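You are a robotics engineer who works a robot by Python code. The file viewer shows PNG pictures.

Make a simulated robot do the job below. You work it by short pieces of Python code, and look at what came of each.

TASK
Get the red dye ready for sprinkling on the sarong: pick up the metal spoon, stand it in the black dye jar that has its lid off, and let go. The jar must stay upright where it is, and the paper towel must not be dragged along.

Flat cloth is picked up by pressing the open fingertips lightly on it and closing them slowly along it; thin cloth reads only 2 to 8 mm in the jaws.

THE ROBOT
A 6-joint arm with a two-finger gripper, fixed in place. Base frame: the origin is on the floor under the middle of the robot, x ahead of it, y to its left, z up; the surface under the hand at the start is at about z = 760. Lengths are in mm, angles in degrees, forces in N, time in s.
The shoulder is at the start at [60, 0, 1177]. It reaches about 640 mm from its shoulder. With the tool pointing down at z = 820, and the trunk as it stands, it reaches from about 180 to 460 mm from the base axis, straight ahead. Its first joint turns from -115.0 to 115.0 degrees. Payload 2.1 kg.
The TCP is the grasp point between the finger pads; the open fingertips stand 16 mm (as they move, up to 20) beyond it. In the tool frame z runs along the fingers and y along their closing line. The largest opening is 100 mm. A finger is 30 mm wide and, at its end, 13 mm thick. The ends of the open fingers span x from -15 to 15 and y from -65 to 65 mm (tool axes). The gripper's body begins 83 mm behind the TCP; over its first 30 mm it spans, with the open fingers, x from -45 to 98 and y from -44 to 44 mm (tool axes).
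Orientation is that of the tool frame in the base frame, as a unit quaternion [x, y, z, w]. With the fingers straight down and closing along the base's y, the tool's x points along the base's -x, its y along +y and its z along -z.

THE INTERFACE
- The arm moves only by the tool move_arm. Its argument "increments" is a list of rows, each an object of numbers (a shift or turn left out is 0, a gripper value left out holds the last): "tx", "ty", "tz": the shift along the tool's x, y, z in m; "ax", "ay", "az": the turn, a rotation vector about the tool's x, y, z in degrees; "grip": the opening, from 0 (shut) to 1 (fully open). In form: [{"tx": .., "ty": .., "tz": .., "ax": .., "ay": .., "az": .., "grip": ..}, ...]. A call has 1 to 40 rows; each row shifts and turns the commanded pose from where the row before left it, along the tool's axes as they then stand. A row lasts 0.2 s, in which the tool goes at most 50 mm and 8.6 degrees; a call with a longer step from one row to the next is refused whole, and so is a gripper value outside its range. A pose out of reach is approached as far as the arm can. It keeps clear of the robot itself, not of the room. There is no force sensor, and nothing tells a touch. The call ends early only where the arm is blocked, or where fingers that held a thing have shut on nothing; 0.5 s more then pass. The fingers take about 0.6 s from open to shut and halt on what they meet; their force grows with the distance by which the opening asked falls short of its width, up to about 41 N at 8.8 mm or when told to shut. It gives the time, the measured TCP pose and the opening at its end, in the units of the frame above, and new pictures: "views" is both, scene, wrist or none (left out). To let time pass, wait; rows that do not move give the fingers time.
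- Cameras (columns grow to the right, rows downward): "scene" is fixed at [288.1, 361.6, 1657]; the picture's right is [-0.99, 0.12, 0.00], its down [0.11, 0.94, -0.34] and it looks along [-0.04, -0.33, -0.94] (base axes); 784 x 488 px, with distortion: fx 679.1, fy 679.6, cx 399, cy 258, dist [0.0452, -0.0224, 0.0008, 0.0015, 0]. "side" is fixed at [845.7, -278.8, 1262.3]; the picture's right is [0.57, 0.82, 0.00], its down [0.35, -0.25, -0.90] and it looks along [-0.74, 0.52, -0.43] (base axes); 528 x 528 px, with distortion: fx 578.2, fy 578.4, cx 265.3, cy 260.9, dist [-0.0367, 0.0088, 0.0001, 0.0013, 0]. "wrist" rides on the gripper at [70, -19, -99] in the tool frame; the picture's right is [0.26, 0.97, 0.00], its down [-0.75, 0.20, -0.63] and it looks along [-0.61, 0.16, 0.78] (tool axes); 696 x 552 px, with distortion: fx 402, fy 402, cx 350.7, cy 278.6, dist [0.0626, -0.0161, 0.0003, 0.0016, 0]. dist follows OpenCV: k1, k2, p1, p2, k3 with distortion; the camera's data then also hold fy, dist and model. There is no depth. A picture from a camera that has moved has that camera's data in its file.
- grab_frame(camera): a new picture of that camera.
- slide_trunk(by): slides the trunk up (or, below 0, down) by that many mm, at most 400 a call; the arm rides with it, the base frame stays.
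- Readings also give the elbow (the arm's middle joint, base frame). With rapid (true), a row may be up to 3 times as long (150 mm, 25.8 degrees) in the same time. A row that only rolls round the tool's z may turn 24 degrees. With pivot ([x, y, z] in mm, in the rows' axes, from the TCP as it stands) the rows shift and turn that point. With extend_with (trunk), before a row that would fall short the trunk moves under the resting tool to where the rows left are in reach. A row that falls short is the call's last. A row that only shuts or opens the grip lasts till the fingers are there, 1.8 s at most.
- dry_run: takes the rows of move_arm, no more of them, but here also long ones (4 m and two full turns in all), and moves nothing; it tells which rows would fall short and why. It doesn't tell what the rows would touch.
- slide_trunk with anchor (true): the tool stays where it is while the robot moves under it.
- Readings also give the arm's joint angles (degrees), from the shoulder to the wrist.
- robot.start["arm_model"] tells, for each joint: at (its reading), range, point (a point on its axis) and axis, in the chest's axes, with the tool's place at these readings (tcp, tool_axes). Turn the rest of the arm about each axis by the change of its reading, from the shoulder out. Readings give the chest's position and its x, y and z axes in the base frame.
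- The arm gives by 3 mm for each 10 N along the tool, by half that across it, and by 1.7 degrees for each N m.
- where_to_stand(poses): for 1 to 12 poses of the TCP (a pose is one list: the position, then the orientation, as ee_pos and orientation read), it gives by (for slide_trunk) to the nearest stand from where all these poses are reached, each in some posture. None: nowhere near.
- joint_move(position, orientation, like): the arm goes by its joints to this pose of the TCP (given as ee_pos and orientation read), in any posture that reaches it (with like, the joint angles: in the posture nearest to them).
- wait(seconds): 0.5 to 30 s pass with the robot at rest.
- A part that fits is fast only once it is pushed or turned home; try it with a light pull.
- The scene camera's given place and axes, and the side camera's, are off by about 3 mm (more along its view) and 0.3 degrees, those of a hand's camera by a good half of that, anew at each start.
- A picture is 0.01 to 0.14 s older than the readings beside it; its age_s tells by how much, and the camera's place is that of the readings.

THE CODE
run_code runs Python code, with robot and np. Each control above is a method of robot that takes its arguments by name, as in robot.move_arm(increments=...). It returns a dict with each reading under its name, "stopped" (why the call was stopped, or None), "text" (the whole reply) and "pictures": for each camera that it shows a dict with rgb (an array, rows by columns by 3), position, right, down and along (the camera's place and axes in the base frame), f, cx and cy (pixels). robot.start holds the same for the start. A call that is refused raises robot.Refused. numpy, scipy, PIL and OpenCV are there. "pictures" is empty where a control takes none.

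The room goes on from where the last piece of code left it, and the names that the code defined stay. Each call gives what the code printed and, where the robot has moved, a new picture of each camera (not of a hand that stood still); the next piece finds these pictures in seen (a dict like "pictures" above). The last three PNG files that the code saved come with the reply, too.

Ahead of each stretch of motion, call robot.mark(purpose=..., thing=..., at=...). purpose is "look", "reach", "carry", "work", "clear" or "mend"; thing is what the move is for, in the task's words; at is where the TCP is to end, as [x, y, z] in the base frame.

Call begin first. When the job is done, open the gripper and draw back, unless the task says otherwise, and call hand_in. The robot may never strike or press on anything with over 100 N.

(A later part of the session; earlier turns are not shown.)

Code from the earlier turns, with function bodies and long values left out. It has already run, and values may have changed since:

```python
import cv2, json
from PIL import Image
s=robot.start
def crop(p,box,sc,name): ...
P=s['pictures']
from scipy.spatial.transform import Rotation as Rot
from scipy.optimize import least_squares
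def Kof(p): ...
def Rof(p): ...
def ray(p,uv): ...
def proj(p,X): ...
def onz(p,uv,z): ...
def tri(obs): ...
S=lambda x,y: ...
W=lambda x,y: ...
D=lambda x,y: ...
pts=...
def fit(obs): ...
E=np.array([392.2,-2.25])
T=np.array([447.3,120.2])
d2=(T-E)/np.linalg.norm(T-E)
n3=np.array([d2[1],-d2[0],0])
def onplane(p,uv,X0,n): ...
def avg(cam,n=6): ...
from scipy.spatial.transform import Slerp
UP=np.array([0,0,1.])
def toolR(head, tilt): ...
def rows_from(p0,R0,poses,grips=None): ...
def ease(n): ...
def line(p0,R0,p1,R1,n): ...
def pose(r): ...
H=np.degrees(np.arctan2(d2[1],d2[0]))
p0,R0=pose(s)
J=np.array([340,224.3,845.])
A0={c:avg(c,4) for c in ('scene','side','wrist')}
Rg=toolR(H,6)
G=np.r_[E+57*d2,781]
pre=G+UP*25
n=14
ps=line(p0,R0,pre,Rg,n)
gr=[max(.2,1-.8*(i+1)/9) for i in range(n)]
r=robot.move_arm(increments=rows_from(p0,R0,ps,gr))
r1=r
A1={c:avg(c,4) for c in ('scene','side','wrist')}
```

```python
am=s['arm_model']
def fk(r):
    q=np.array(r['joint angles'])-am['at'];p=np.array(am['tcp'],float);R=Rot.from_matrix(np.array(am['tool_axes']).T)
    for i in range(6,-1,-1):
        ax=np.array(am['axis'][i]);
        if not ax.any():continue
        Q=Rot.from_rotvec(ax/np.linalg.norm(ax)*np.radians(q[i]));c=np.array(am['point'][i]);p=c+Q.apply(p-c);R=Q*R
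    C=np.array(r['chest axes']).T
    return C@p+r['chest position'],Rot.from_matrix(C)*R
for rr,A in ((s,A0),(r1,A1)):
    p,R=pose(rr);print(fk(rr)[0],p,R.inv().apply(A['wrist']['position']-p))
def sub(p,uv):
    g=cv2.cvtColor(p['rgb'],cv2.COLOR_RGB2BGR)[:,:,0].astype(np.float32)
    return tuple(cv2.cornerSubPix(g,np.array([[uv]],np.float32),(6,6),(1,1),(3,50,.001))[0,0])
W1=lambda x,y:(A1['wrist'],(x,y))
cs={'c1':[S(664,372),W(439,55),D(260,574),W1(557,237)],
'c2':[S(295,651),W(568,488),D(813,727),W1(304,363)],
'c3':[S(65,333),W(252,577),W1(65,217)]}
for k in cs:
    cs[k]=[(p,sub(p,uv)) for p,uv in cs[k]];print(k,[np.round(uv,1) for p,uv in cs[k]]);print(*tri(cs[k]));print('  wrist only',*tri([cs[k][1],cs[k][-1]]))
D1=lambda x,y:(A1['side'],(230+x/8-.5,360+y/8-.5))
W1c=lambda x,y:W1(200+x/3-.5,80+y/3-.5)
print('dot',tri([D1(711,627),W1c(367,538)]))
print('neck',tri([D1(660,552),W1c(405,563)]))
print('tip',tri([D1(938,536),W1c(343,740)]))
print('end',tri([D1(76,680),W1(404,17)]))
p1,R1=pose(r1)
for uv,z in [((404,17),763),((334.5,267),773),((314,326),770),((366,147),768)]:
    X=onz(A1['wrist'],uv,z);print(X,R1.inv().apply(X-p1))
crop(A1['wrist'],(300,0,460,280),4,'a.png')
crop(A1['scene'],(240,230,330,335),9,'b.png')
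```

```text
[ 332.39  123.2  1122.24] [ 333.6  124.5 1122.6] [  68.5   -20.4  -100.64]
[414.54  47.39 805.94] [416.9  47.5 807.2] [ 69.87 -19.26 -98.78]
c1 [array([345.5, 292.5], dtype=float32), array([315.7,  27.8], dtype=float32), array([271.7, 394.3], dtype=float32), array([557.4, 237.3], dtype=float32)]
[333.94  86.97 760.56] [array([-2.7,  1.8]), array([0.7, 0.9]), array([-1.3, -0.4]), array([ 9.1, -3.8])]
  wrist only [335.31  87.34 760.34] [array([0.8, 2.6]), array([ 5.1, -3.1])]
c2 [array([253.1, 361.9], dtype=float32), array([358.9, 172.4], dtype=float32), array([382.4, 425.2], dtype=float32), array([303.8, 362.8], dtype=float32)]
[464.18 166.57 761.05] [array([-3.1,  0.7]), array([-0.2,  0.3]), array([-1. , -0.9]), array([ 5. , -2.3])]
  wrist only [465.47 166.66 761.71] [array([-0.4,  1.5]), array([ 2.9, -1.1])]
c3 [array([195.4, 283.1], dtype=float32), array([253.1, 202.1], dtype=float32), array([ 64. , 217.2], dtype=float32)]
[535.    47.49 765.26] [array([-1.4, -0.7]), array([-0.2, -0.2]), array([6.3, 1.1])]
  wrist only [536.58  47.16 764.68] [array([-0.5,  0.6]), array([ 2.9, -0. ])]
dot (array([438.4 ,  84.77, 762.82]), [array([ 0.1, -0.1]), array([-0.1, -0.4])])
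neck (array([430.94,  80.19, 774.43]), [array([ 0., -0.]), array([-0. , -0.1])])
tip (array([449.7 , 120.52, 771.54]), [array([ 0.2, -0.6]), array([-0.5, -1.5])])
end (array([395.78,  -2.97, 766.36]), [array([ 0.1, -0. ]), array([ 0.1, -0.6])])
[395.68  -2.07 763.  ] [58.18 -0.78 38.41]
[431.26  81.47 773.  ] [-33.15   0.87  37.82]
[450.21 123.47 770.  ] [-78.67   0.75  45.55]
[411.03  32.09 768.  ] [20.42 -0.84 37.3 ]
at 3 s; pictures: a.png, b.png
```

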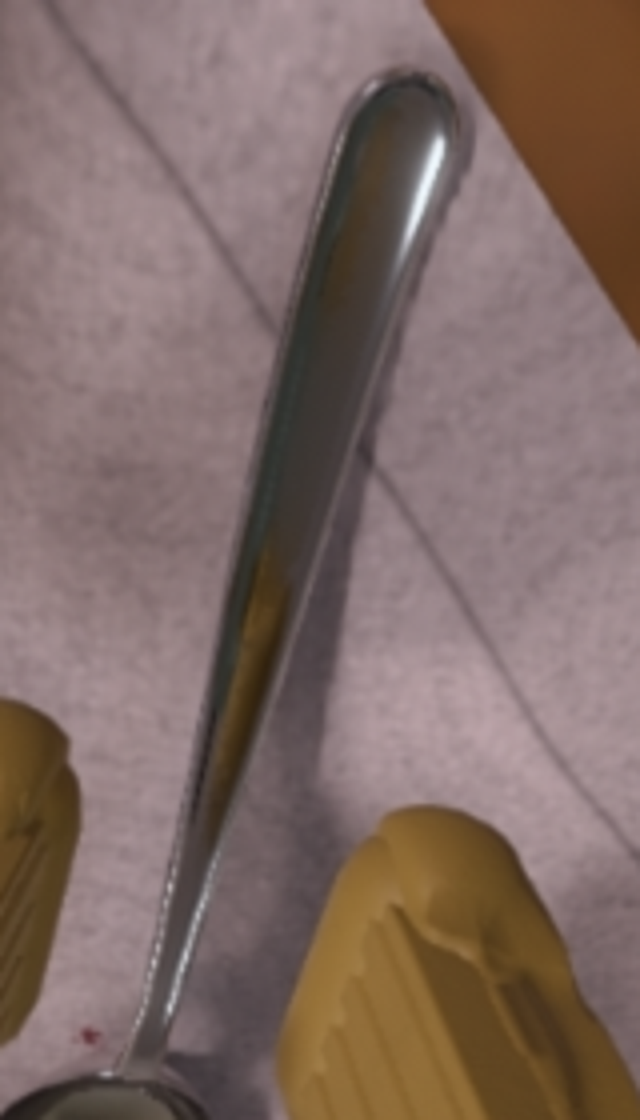

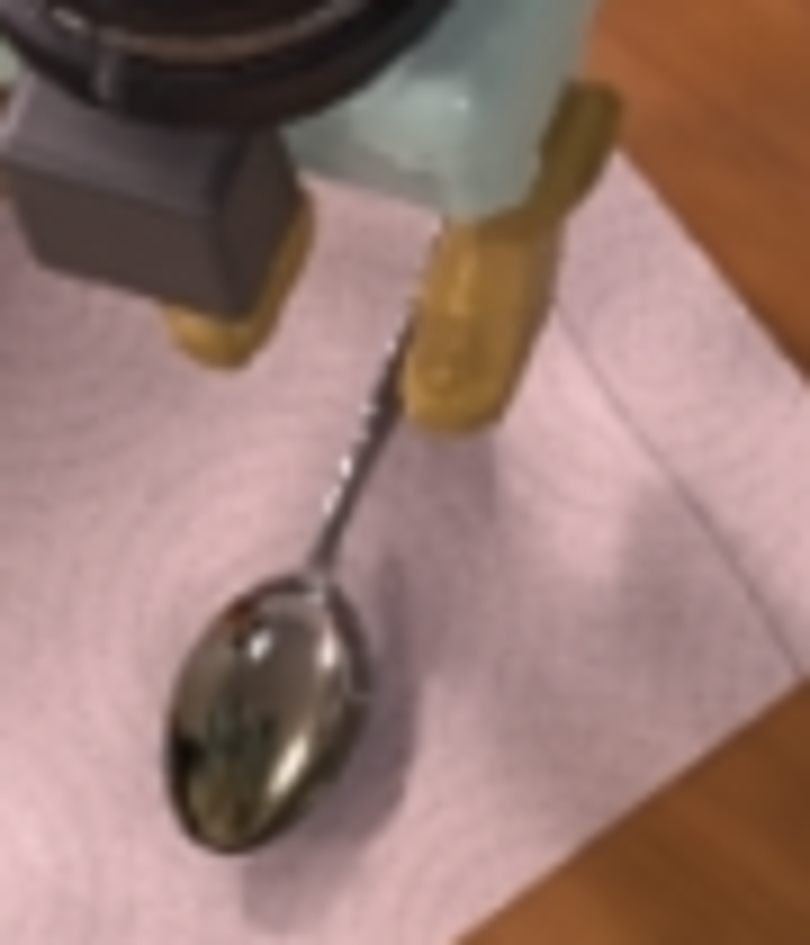

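```python
obs={k:list(v) for k,v in cs.items()}
obs['c4']=[(p,sub(p,uv)) for p,uv in pts['c4']]
obs['dot']=[D1(711,627),W1c(367,538)]
obs['neck']=[D1(660,552),W1c(405,563),S(382,374),W(367,352)]
obs['end']=[D1(76,680),W1(404,17),W(144,169)]
camid={id(P['scene']):0,id(A1['scene']):0,id(P['side']):1,id(A1['side']):1,id(P['wrist']):2,id(A1['wrist']):3}
keys=list(obs);X0=np.array([tri(obs[k])[0] for k in keys])
t0=np.array([332.6,123.4,1122.3]);t1=np.array([414.8,47.8,806.0])
def adj(p,pos,rv):
    q=dict(p);M=Rot.from_rotvec(np.radians(rv)).apply(Rof(p));q['right'],q['down'],q['along']=M;q['position']=np.array(pos);return q
def cams(q):
    m=np.array([70,-19,-99])+q[12:15]
    return [adj(P['scene'],P['scene']['position']+q[0:3],q[3:6]),adj(P['side'],P['side']['position']+q[6:9],q[9:12]),
     adj(P['wrist'],t0+R0.apply(m)+q[18:21],R0.apply(q[15:18])+q[21:24]),adj(A1['wrist'],t1+R1.apply(m),R1.apply(q[15:18])+q[24:27])]
def res(q):
    C=cams(q);X=q[31:].reshape(-1,3);o=[]
    for k,x in zip(keys,X):
        for p,uv in obs[k]: o+=list((proj(C[camid[id(p)]],x)[0]-uv)/(.5 if k[0] in 'cd' else .9))
        if k[0] in 'cd': o.append((x[2]-q[27])/.2)
    a,b,c=q[28:31]
    for sx,sy,uv in [(1,-1,(240,535)),(-1,-1,(208,722)),(1,1,(678,637)),(-1,1,(594,796))]:
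        o+=list((proj(C[3],t1+R1.apply([sx*a,sy*b,c]))[0]-W1c(*uv)[1])/1.5)
    o+=list(q[0:3]/3)+list(q[3:6]/.3)+list(q[6:9]/3)+list(q[9:12]/.3)+list(q[12:15]/1.5)+list(q[15:18]/.17)+list(q[18:21]/.7)+list(q[21:27]/.1)+[(q[27]-761)/3]
    return o
o=least_squares(res,np.r_[np.zeros(27),761,10,16,-18,X0.ravel()]);q=o.x
print(o.cost,q[:31]);print(dict(zip(keys,q[31:].reshape(-1,3))));print('sd z',np.sqrt(np.linalg.inv(o.jac.T@o.jac)[27,27]))
C=cams(q);qcal=q.copy()
def overlay(p,cam,box,sc,X,name):
    im=np.array(Image.fromarray(p['rgb']).crop(box).resize(((box[2]-box[0])*sc,(box[3]-box[1])*sc),Image.BICUBIC))
    for u,v in proj(cam,X): cv2.circle(im,(int((u+.5-box[0])*sc),int((v+.5-box[1])*sc)),2,(0,255,255),-1)
    Image.fromarray(im).save(name)
an=np.radians(np.arange(0,360,15))
M=np.array([[x,sy*16.5+6.3*np.cos(a),12.1+6.3*np.sin(a)] for x in (-11,11) for sy in (-1,1) for a in an])
overlay(A1['side'],C[1],(255,390,315,450),14,t1+R1.apply(M),'a.png')
overlay(A1['wrist'],C[3],(240,150,460,310),4,t1+R1.apply(M),'b.png')
```

```text
6.5460581798983375 [  0.84   0.64  -1.3    0.21  -0.16  -0.05   0.28  -0.36   1.16   0.2
  -0.03   0.15  -0.46   2.13  -0.28  -0.03  -0.09  -0.11   0.43   0.13
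   0.15   0.02  -0.07   0.01  -0.04   0.01   0.02 760.67  10.51  18.39
 -22.67]
{'c1': array([333.02,  89.4 , 760.67]), 'c2': array([463.07, 170.02, 760.68]), 'c3': array([537.  ,  51.07, 760.65]), 'c4': array([406.85, -29.98, 760.67]), 'dot': array([434.43,  88.11, 760.66]), 'neck': array([426.86,  83.04, 772.67]), 'end': array([391.42,  -0.51, 762.8 ])}
sd z 1.4393847026112967
at 3 s; pictures: a.png, b.png
```

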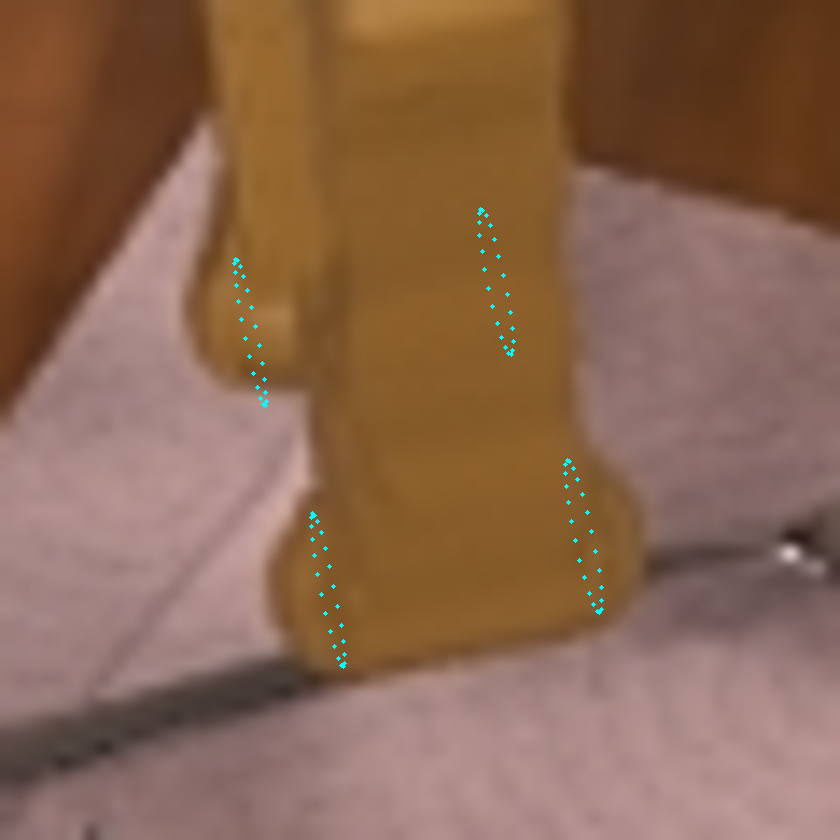

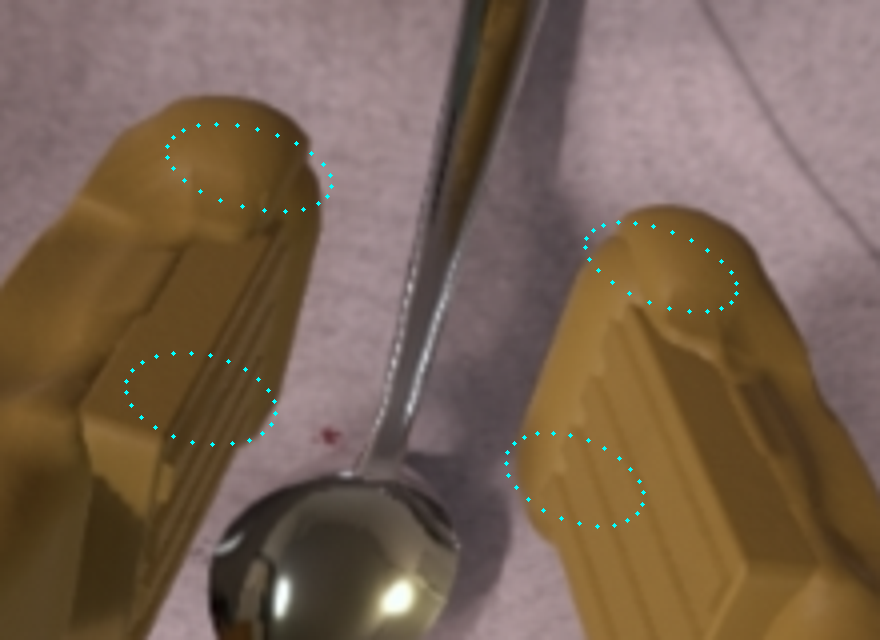

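```python
Xs=dict(zip(keys,q[31:].reshape(-1,3)))
E=Xs['end'][:2];d2=Xs['neck'][:2]-E;d2/=np.linalg.norm(d2);n3=np.array([d2[1],-d2[0],0]);H=np.degrees(np.arctan2(d2[1],d2[0]))
prof=[]
for x,y in [(84,360),(150,362),(200,357),(250,345),(300,331),(400,300),(500,266),(600,236),(680,215),(730,214),(1055,197)]:
    X=onplane(C[1],(230+x/9-.5,405+y/9-.5),np.r_[E,760],n3);prof.append(X);print(round((X[:2]-E)@d2,1),X)
prof=np.array(prof)
Rg=toolR(H,6);G=np.r_[E+56.5*d2,782.0]
r=robot.move_arm(increments=rows_from(t1,R1,line(t1,R1,G,Rg,4)));print(r['text'],G,fk(r)[0]);r2=r
A2={c:avg(c,4) for c in ('scene','side','wrist')}
def wcam(p,t,R): return adj(p,t+R.apply(np.array([70,-19,-99])+qcal[12:15]),R.apply(qcal[15:18]))
crop(A2['side'],(230,380,370,470),8,'a.png')
crop(A2['wrist'],(200,80,520,400),3,'b.png')
```

```text
-0.1 [391.39  -0.6  763.82]
8.9 [394.89   7.66 761.79]
15.7 [397.56  13.96 761.4 ]
22.6 [400.25  20.29 762.25]
29.5 [402.94  26.64 763.45]
43.3 [408.34  39.37 766.38]
57.2 [413.75  52.13 769.85]
71.1 [419.18  64.94 772.61]
82.3 [423.56  75.25 774.29]
89.4 [426.33  81.78 773.18]
136.3 [444.66 125.   767.74]
t: 4.6
ee_pos: [413.6, 51.1, 782.7]
orientation: [-0.55, 0.833, 0.028, 0.044]
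opening: 20.4
joint angles: [-5.2, 86.2, 0.0, 63.8, 11.2, 27.6, -71.5]
elbow: [280.9, 19.4, 1161.3]
joints allow a turn about the tool's z of: [240.0, -100.0]
trunk travel left (down, up): [-812.0, 178.0]
chest position: [-1.3, 0.2, 1175.7]
chest axes: [[1.0, 0.0, -0.0001], [0.0, 1.0, -0.0002], [0.0001, 0.0002, 1.0]] [413.49  51.51 782.  ] [413.03  52.03 781.84]
at 5 s; pictures: scene, wrist, side, a.png, b.png
```

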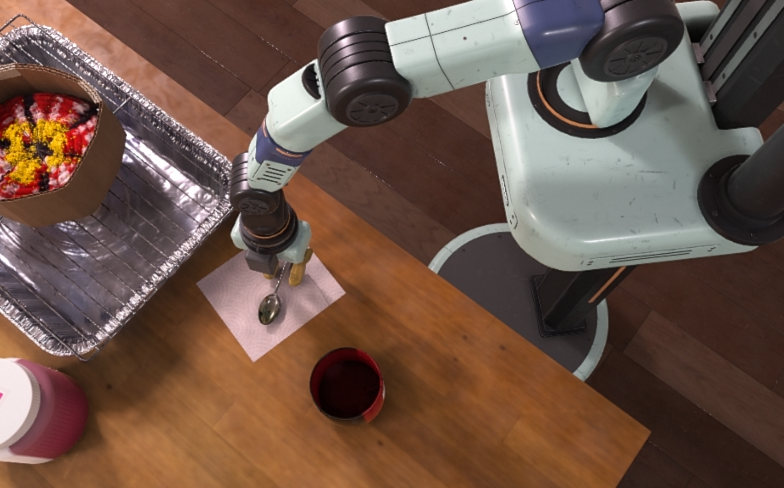

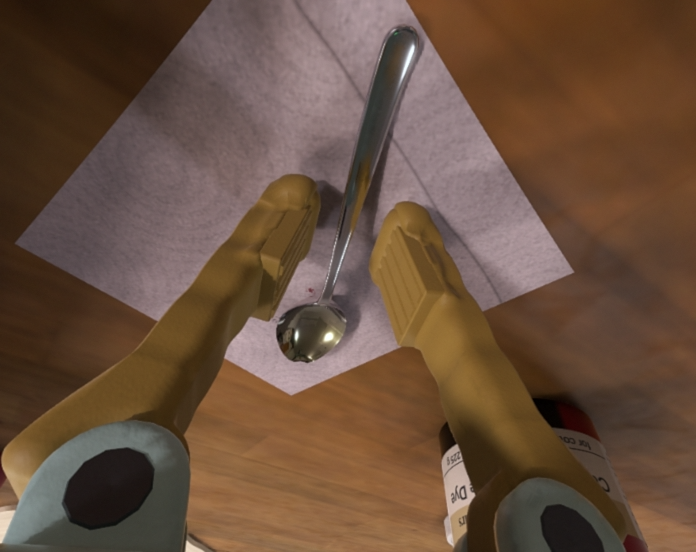

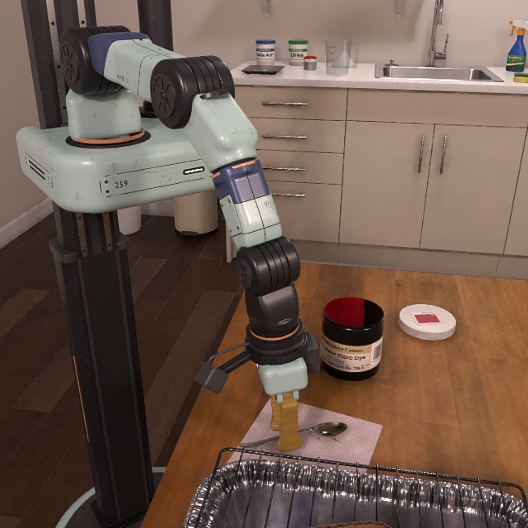

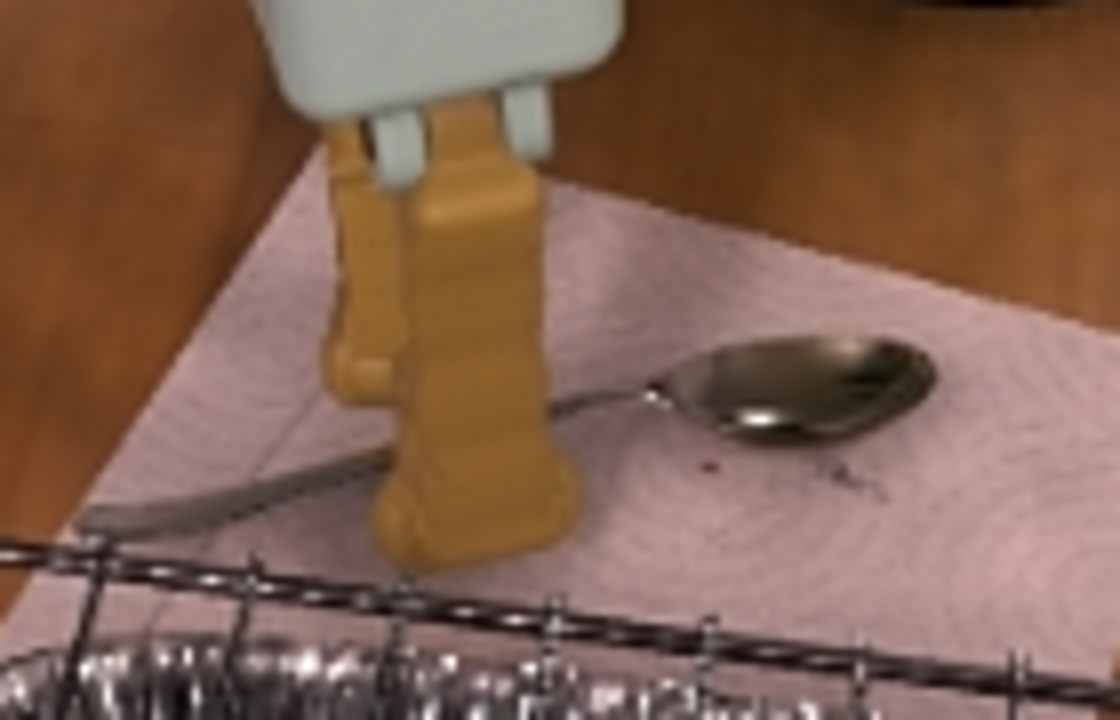

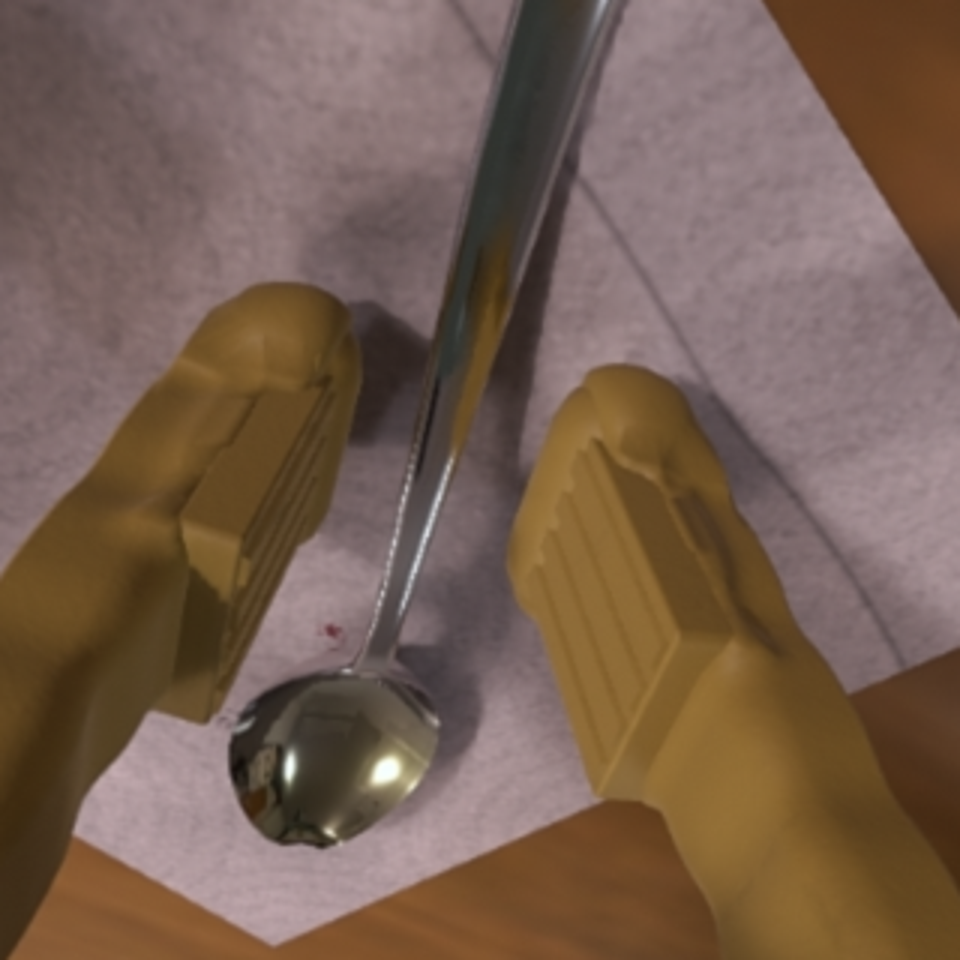

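```python
r=robot.move_arm(increments=[{'grip':0.0}]);print(r['text'],fk(r)[0]);r3=r
A3={c:avg(c,3) for c in ('side','wrist')}
crop(A3['side'],(230,380,370,470),8,'a.png')
crop(A3['wrist'],(200,80,520,400),3,'b.png')
```

```text
t: 5.5
ee_pos: [412.9, 52.5, 784.4]
orientation: [-0.55, 0.833, 0.028, 0.044]
opening: 0.0
joint angles: [-5.1, 85.9, 0.0, 64.0, 11.2, 27.7, -71.6]
elbow: [280.9, 19.4, 1161.3]
joints allow a turn about the tool's z of: [240.0, -100.0]
trunk travel left (down, up): [-812.0, 178.0]
chest position: [-1.9, -0.1, 1175.7]
chest axes: [[1.0, -0.0001, 0.0005], [0.0001, 1.0, 0.0001], [-0.0005, -0.0001, 1.0]] [413.11  51.29 783.48]
at 6 s; pictures: scene, wrist, side, a.png, b.png
```

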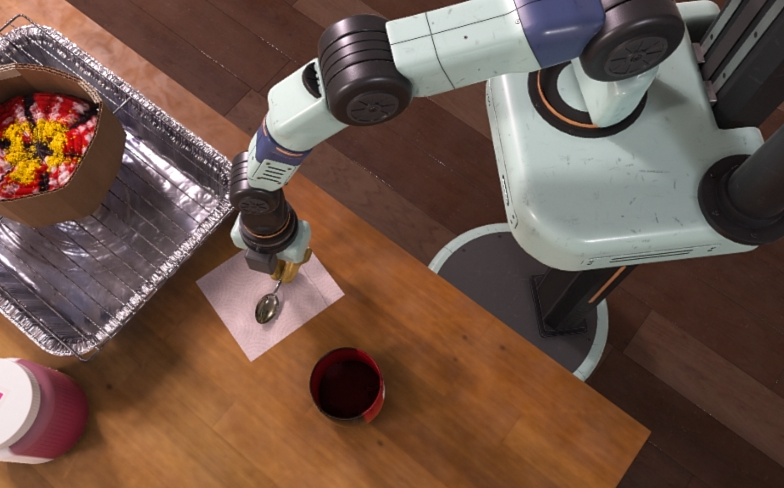

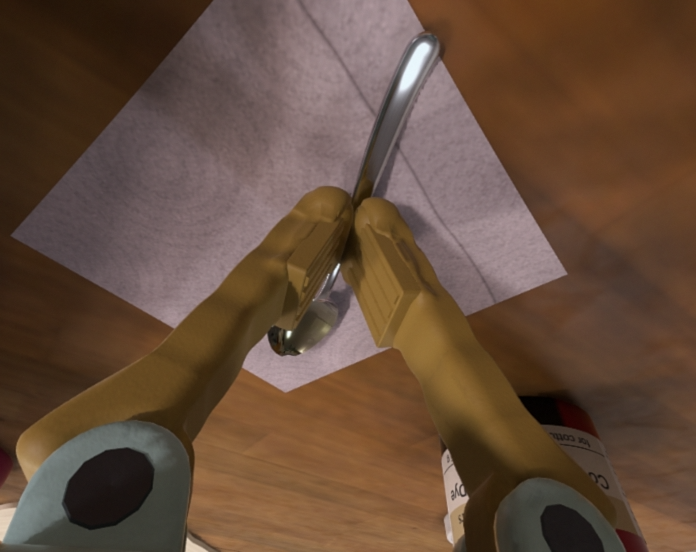

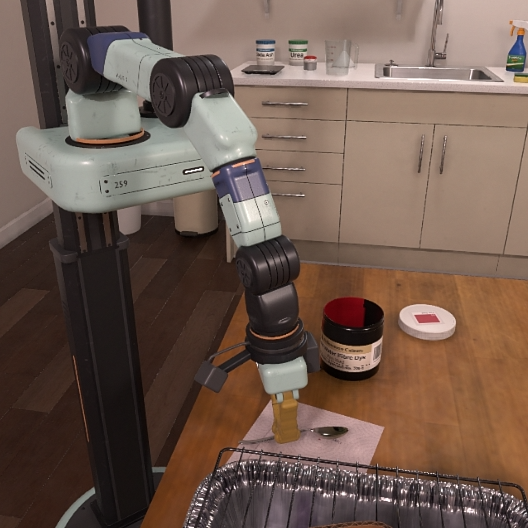

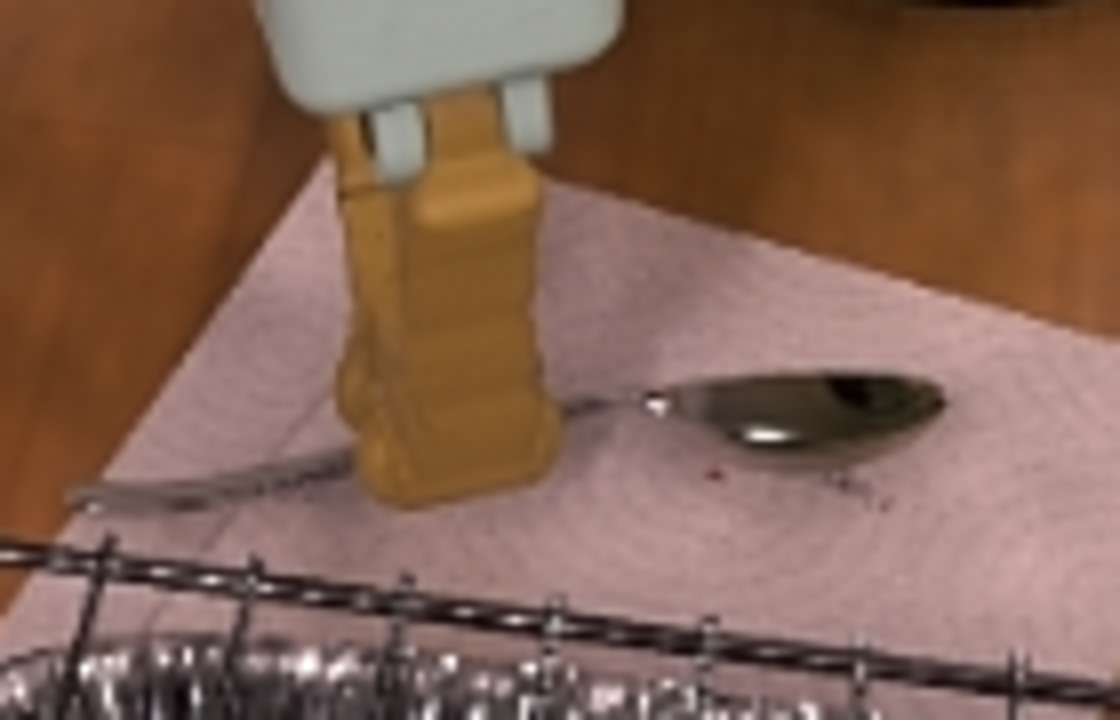

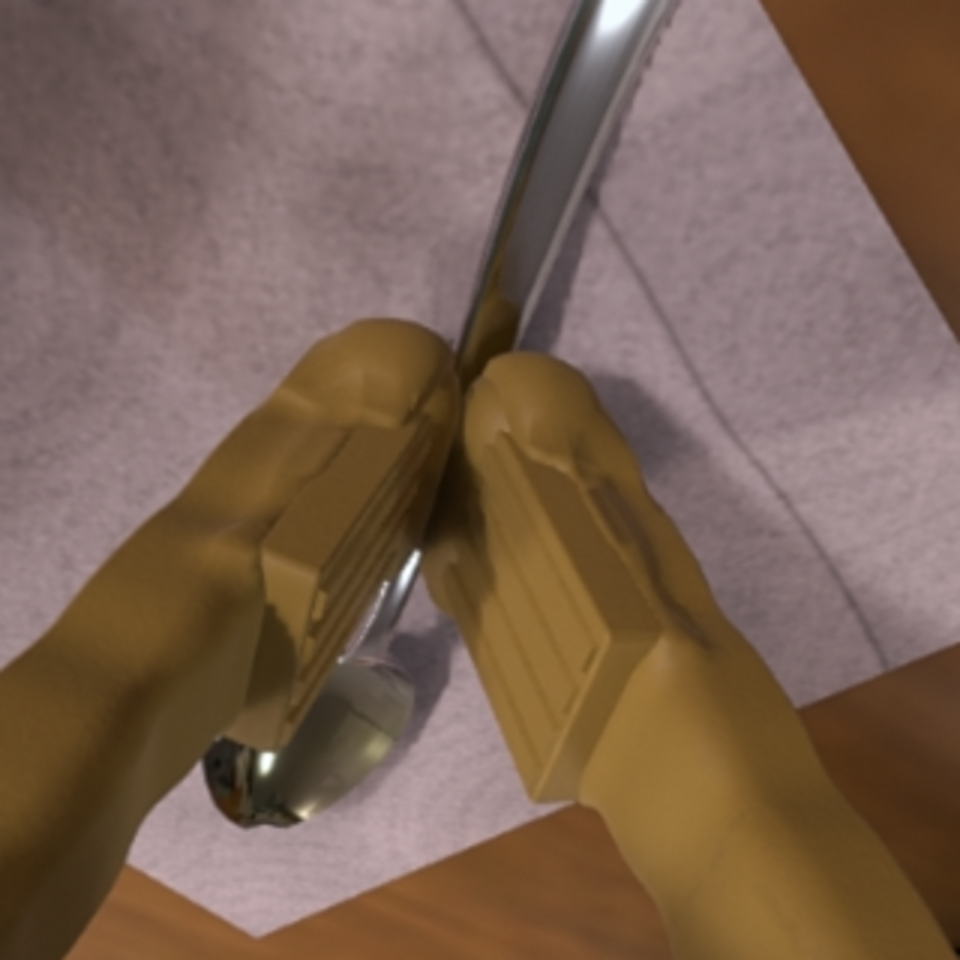

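```python
robot.mark(purpose='mend',thing='metal spoon',at=[float(v) for v in np.r_[E+67*d2,780]])
r=robot.move_arm(increments=[{'grip':0.15}]);print(r['text'],fk(r)[0]);r4=r
A4={c:avg(c,4) for c in ('side','wrist','scene')}
crop(A4['side'],(230,380,370,470),8,'a.png')
crop(A4['wrist'],(200,80,520,400),3,'b.png')
crop(A4['wrist'],(250,160,450,300),6,'c.png')
```

```text
t: 6.3
ee_pos: [412.2, 52.1, 782.9]
orientation: [-0.55, 0.833, 0.028, 0.044]
opening: 14.7
joint angles: [-5.1, 86.0, 0.0, 64.1, 11.3, 27.5, -71.7]
elbow: [280.9, 19.4, 1161.3]
joints allow a turn about the tool's z of: [240.0, -100.0]
trunk travel left (down, up): [-812.0, 178.0]
chest position: [-1.3, 0.3, 1175.6]
chest axes: [[1.0, 0.0001, -0.0001], [-0.0001, 1.0, -0.0002], [0.0001, 0.0002, 1.0]] [412.9   51.64 782.3 ]
at 6 s; pictures: scene, wrist, side, a.png, b.png, c.png
```

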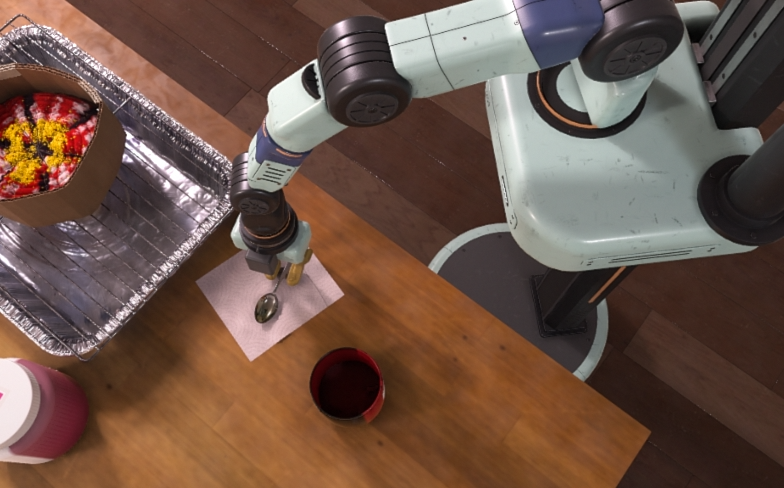

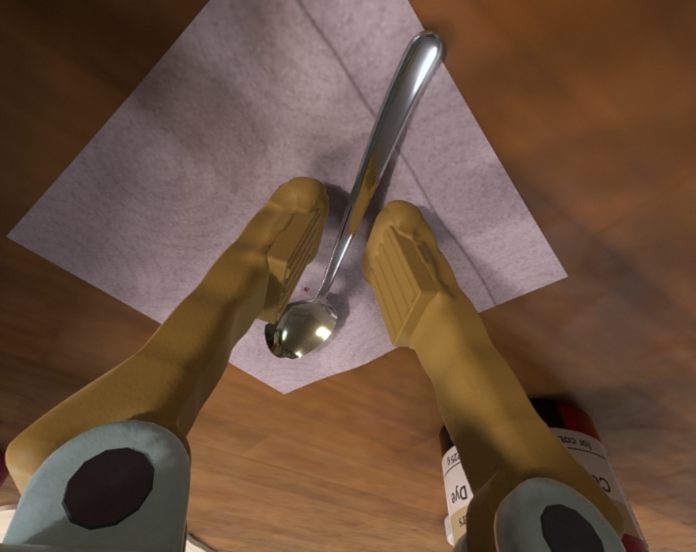

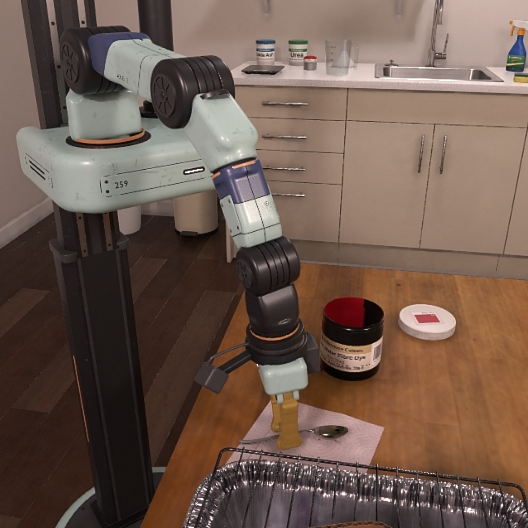

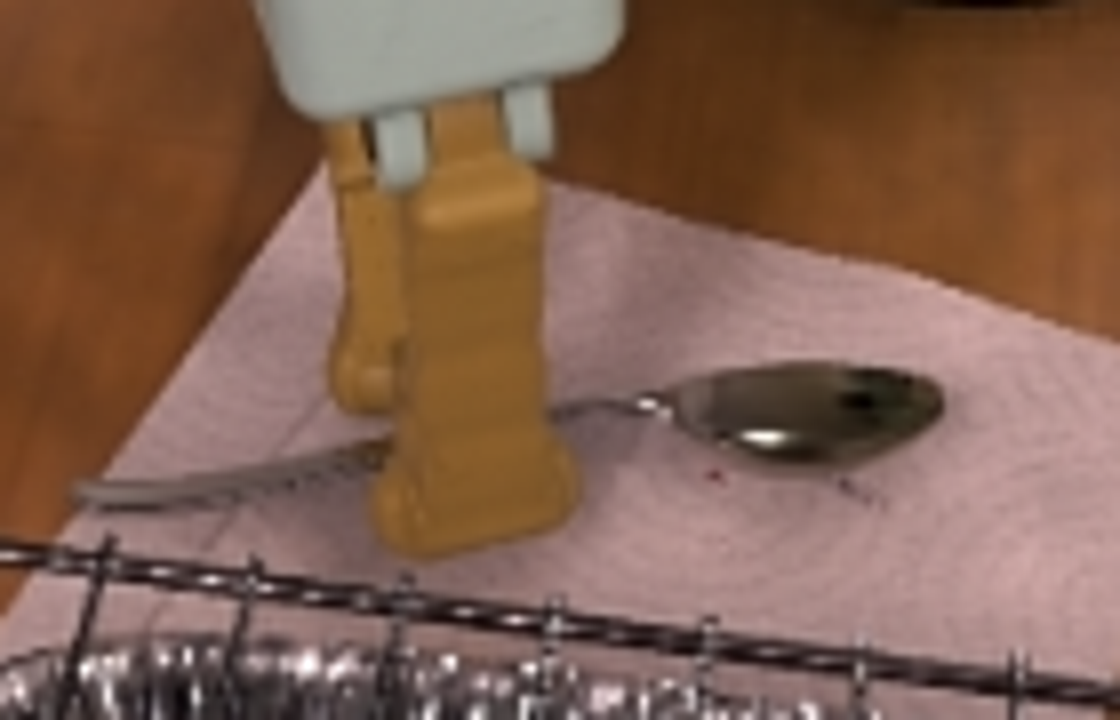

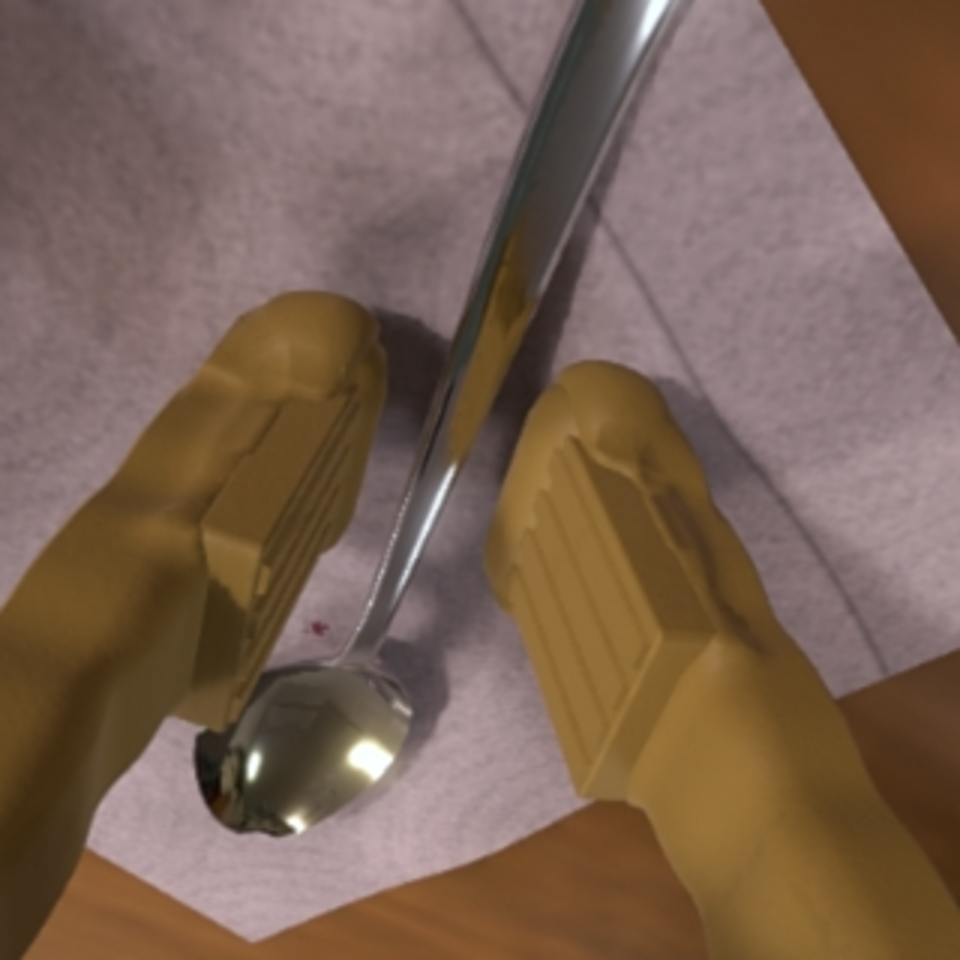

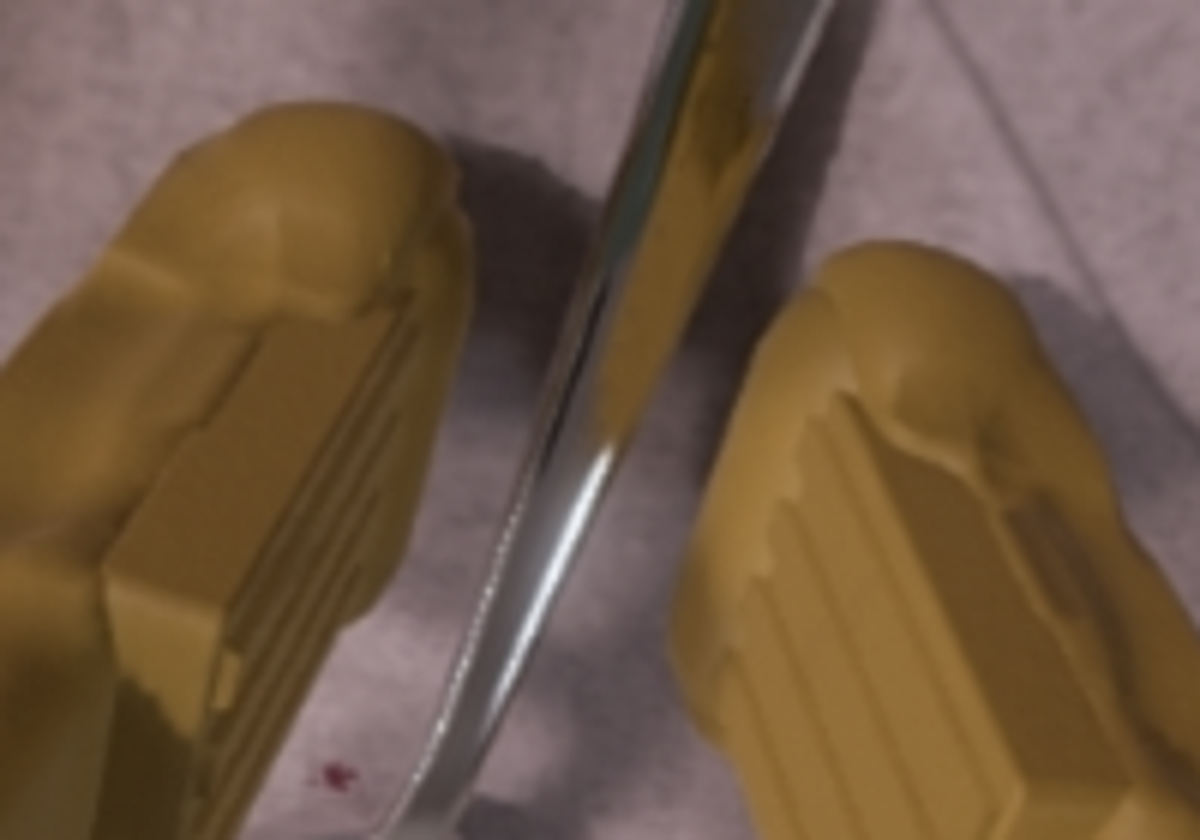

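```python
A4={c:avg(c,4) for c in ('side','wrist','scene')}
t4=np.array([413.1,51.7,782.1]);Cw=wcam(A4['wrist'],t4,Rg)
tool=lambda X:Rg.inv().apply(X-t4)
cc=lambda x,y:(250+x/6-.5,160+y/6-.5)
ex=Rg.apply([1,0,0])
for nm,uv,x in [('R pad low',(843,393),10.5),('R pad up',(1025,795),10.5),('L pad low',(412,292),10.5),('L pad up',(222,610),10.5),('R pad low far',(722,655),-10.5),('R bulge',(815,290),11),('L bulge',(466,212),11),('R bulge far',(672,640),-11),('L bulge far',(410,555),-11)]:
    print(nm,tool(onplane(Cw,cc(*uv),t4+ex*x,ex)))
crop(A4['side'],(230,405,360,460),9,'a.png')
crop(A4['wrist'],(240,20,460,380),3,'b.png')
M=np.array([[x,sy*14.8+6.3*np.cos(a),11.6+6.3*np.sin(a)] for x in (-11,11) for sy in (-1,1) for a in an])
overlay(A4['side'],C[1],(260,400,320,460),14,t4+Rg.apply(M),'c.png')
```

```text
R pad low [10.5  11.05  5.65]
R pad up [ 10.5   16.67 -23.6 ]
L pad low [ 10.5  -11.16   5.69]
L pad up [ 10.5  -17.01 -22.45]
R pad low far [-10.5   11.14  10.35]
R bulge [11.   10.03 14.81]
L bulge [11.   -8.96 14.18]
R bulge far [-11.     8.32  11.45]
L bulge far [-11.    -7.28  14.23]
at 6 s; pictures: a.png, b.png, c.png
```

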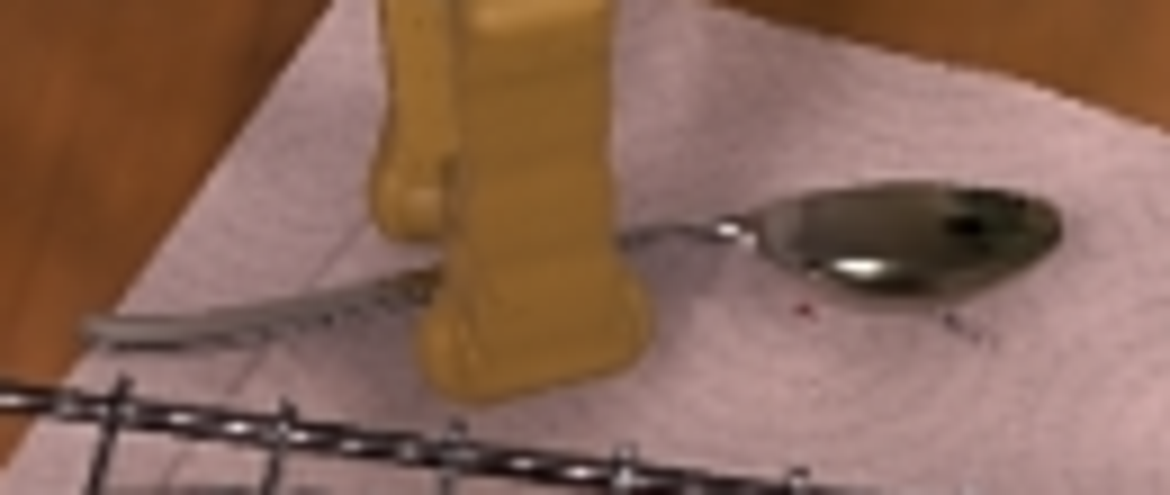

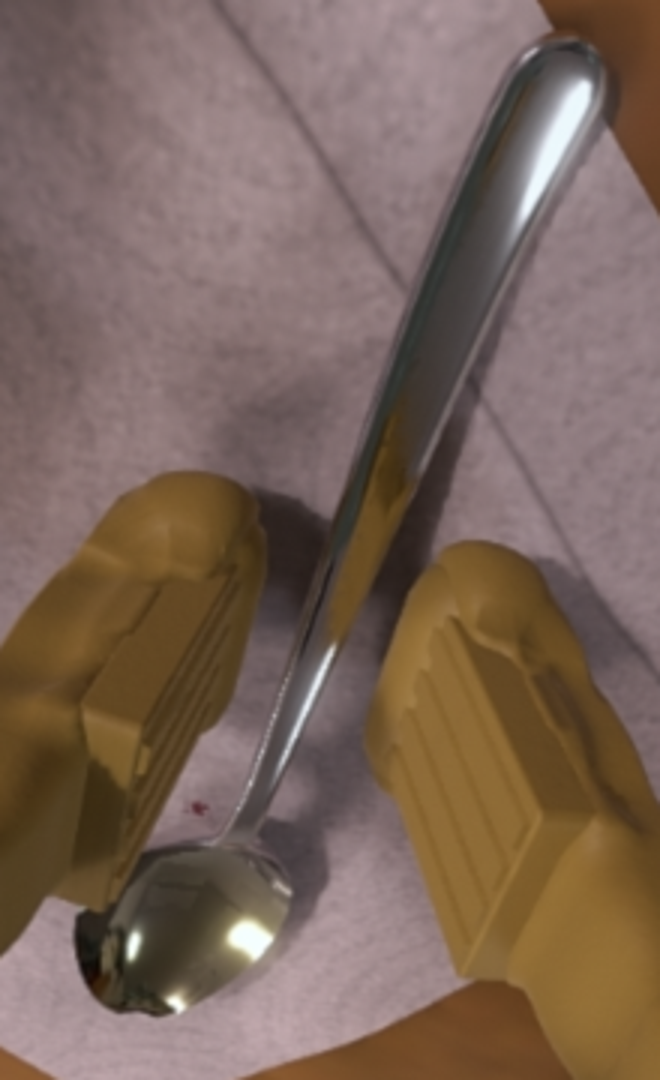

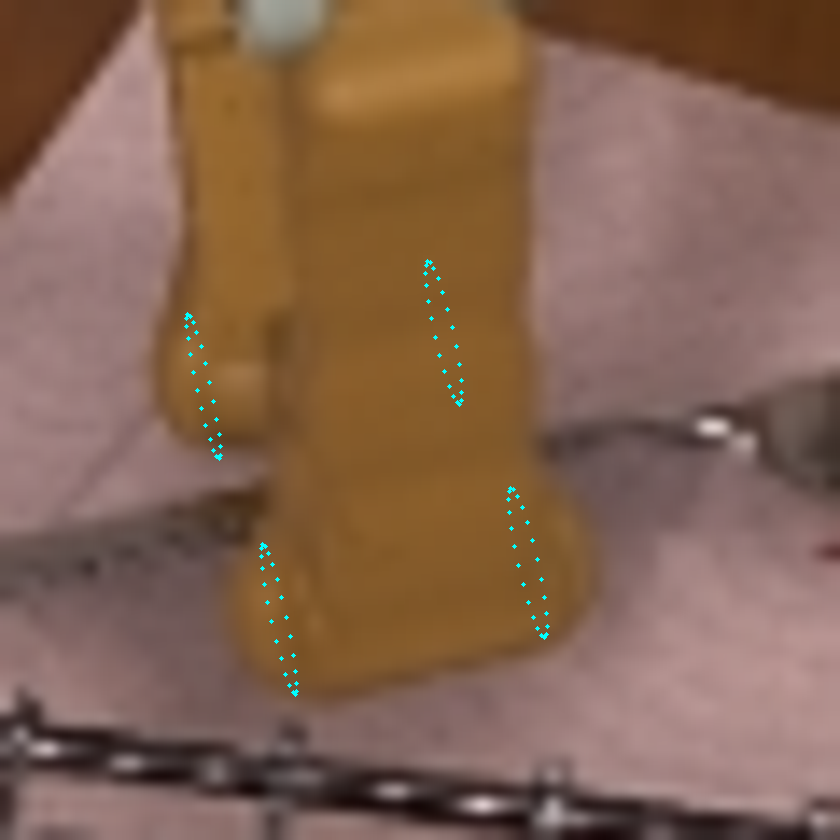

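```python
sd=lambda x,y:(C[1],(230+x/9-.5,405+y/9-.5))
wb=lambda x,y:(Cw,(240+x/3-.5,20+y/3-.5))
e4=tri([sd(80,325),wb(574,36)]);n4=tri([sd(745,235),wb(238,840)]);tp4=tri([sd(1064,230),wb(128,1013)]);dt=tri([sd(805,310),wb(198,807)])
for a in (e4,n4,tp4,dt):print(a,tool(a[0]))
sc=np.array([(80,325),(150,330),(250,318),(330,301),(430,277),(625,238),(680,229),(730,231),(750,236)],float)
from scipy.optimize import brentq
for uv in [(530,130),(480,235),(440,335),(400,435),(358,540),(318,640),(285,730),(258,800)]:
    f=lambda z:(lambda u:((u[1]+.5-405)*9-np.interp((u[0]+.5-230)*9,sc[:,0],sc[:,1])))(proj(C[1],onz(Cw,wb(*uv)[1],z))[0])
    z=brentq(f,750,790);X=onz(Cw,wb(*uv)[1],z);print(round(np.linalg.norm((X-e4[0])[:2]),1),X,tool(X))
```

```text
(array([386.19,   1.26, 764.72]), [array([-0.6,  0.2]), array([-1. ,  3.7])]) [58.45  5.08 11.34]
(array([428.65,  82.64, 770.7 ]), [array([-0.,  0.]), array([0. , 0.1])]) [-33.17  -2.23  14.95]
(array([452.77, 119.03, 770.63]), [array([-0. ,  0.1]), array([0.1, 0.3])]) [-75.85 -10.23  19.51]
(array([436.05,  87.5 , 759.95]), [array([-0.2,  0.3]), array([0.3, 0.9])]) [-39.37  -7.15  26.41]
6.5 [389.39   6.88 763.98] [52.13  4.33 12.74]
15.5 [393.86  14.67 763.8 ] [43.29  3.26 13.85]
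24.7 [398.    22.95 764.18] [34.06  2.67 14.44]
34.5 [402.62  31.6  765.88] [24.16  1.8  13.77]
45.7 [407.98  41.43 768.3 ] [12.83  0.7  12.53]
57.9 [413.71  52.22 770.32] [ 0.52 -0.36 11.79]
70.5 [419.21  63.51 771.83] [-12.11  -1.02  11.6 ]
81.5 [424.15  73.39 772.96] [-23.19  -1.71  11.62]
at 6 s; pictures: none, as the robot has not moved
```

```python
H2=63.3;Rg2=toolR(H2,3);G2=np.array([417.9,60.9,779.3])
robot.mark(purpose='mend',thing='metal spoon',at=[float(v) for v in G2])
r=robot.move_arm(increments=rows_from(t4,Rg,line(t4,Rg,G2,Rg2,3)));print(r['text'],G2,fk(r)[0]);r5=r
A5={c:avg(c,3) for c in ('side','wrist')}
crop(A5['side'],(230,380,370,470),8,'a.png')
crop(A5['wrist'],(200,80,520,400),3,'b.png')
```

```text
t: 7.4
ee_pos: [419.1, 59.9, 780.7]
orientation: [-0.523, 0.852, 0.014, 0.021]
opening: 14.7
joint angles: [-8.1, 89.5, 0.0, 55.8, 4.5, 33.2, -58.8]
elbow: [277.3, 32.7, 1152.4]
joints allow a turn about the tool's z of: [230.0, -110.0]
trunk travel left (down, up): [-812.0, 178.0]
chest position: [-1.4, 0.1, 1175.7]
chest axes: [[1.0, 0.0, 0.0], [0.0, 1.0, -0.0001], [0.0, 0.0001, 1.0]] [417.9  60.9 779.3] [417.84  60.51 779.3 ]
at 7 s; pictures: scene, wrist, side, a.png, b.png
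```

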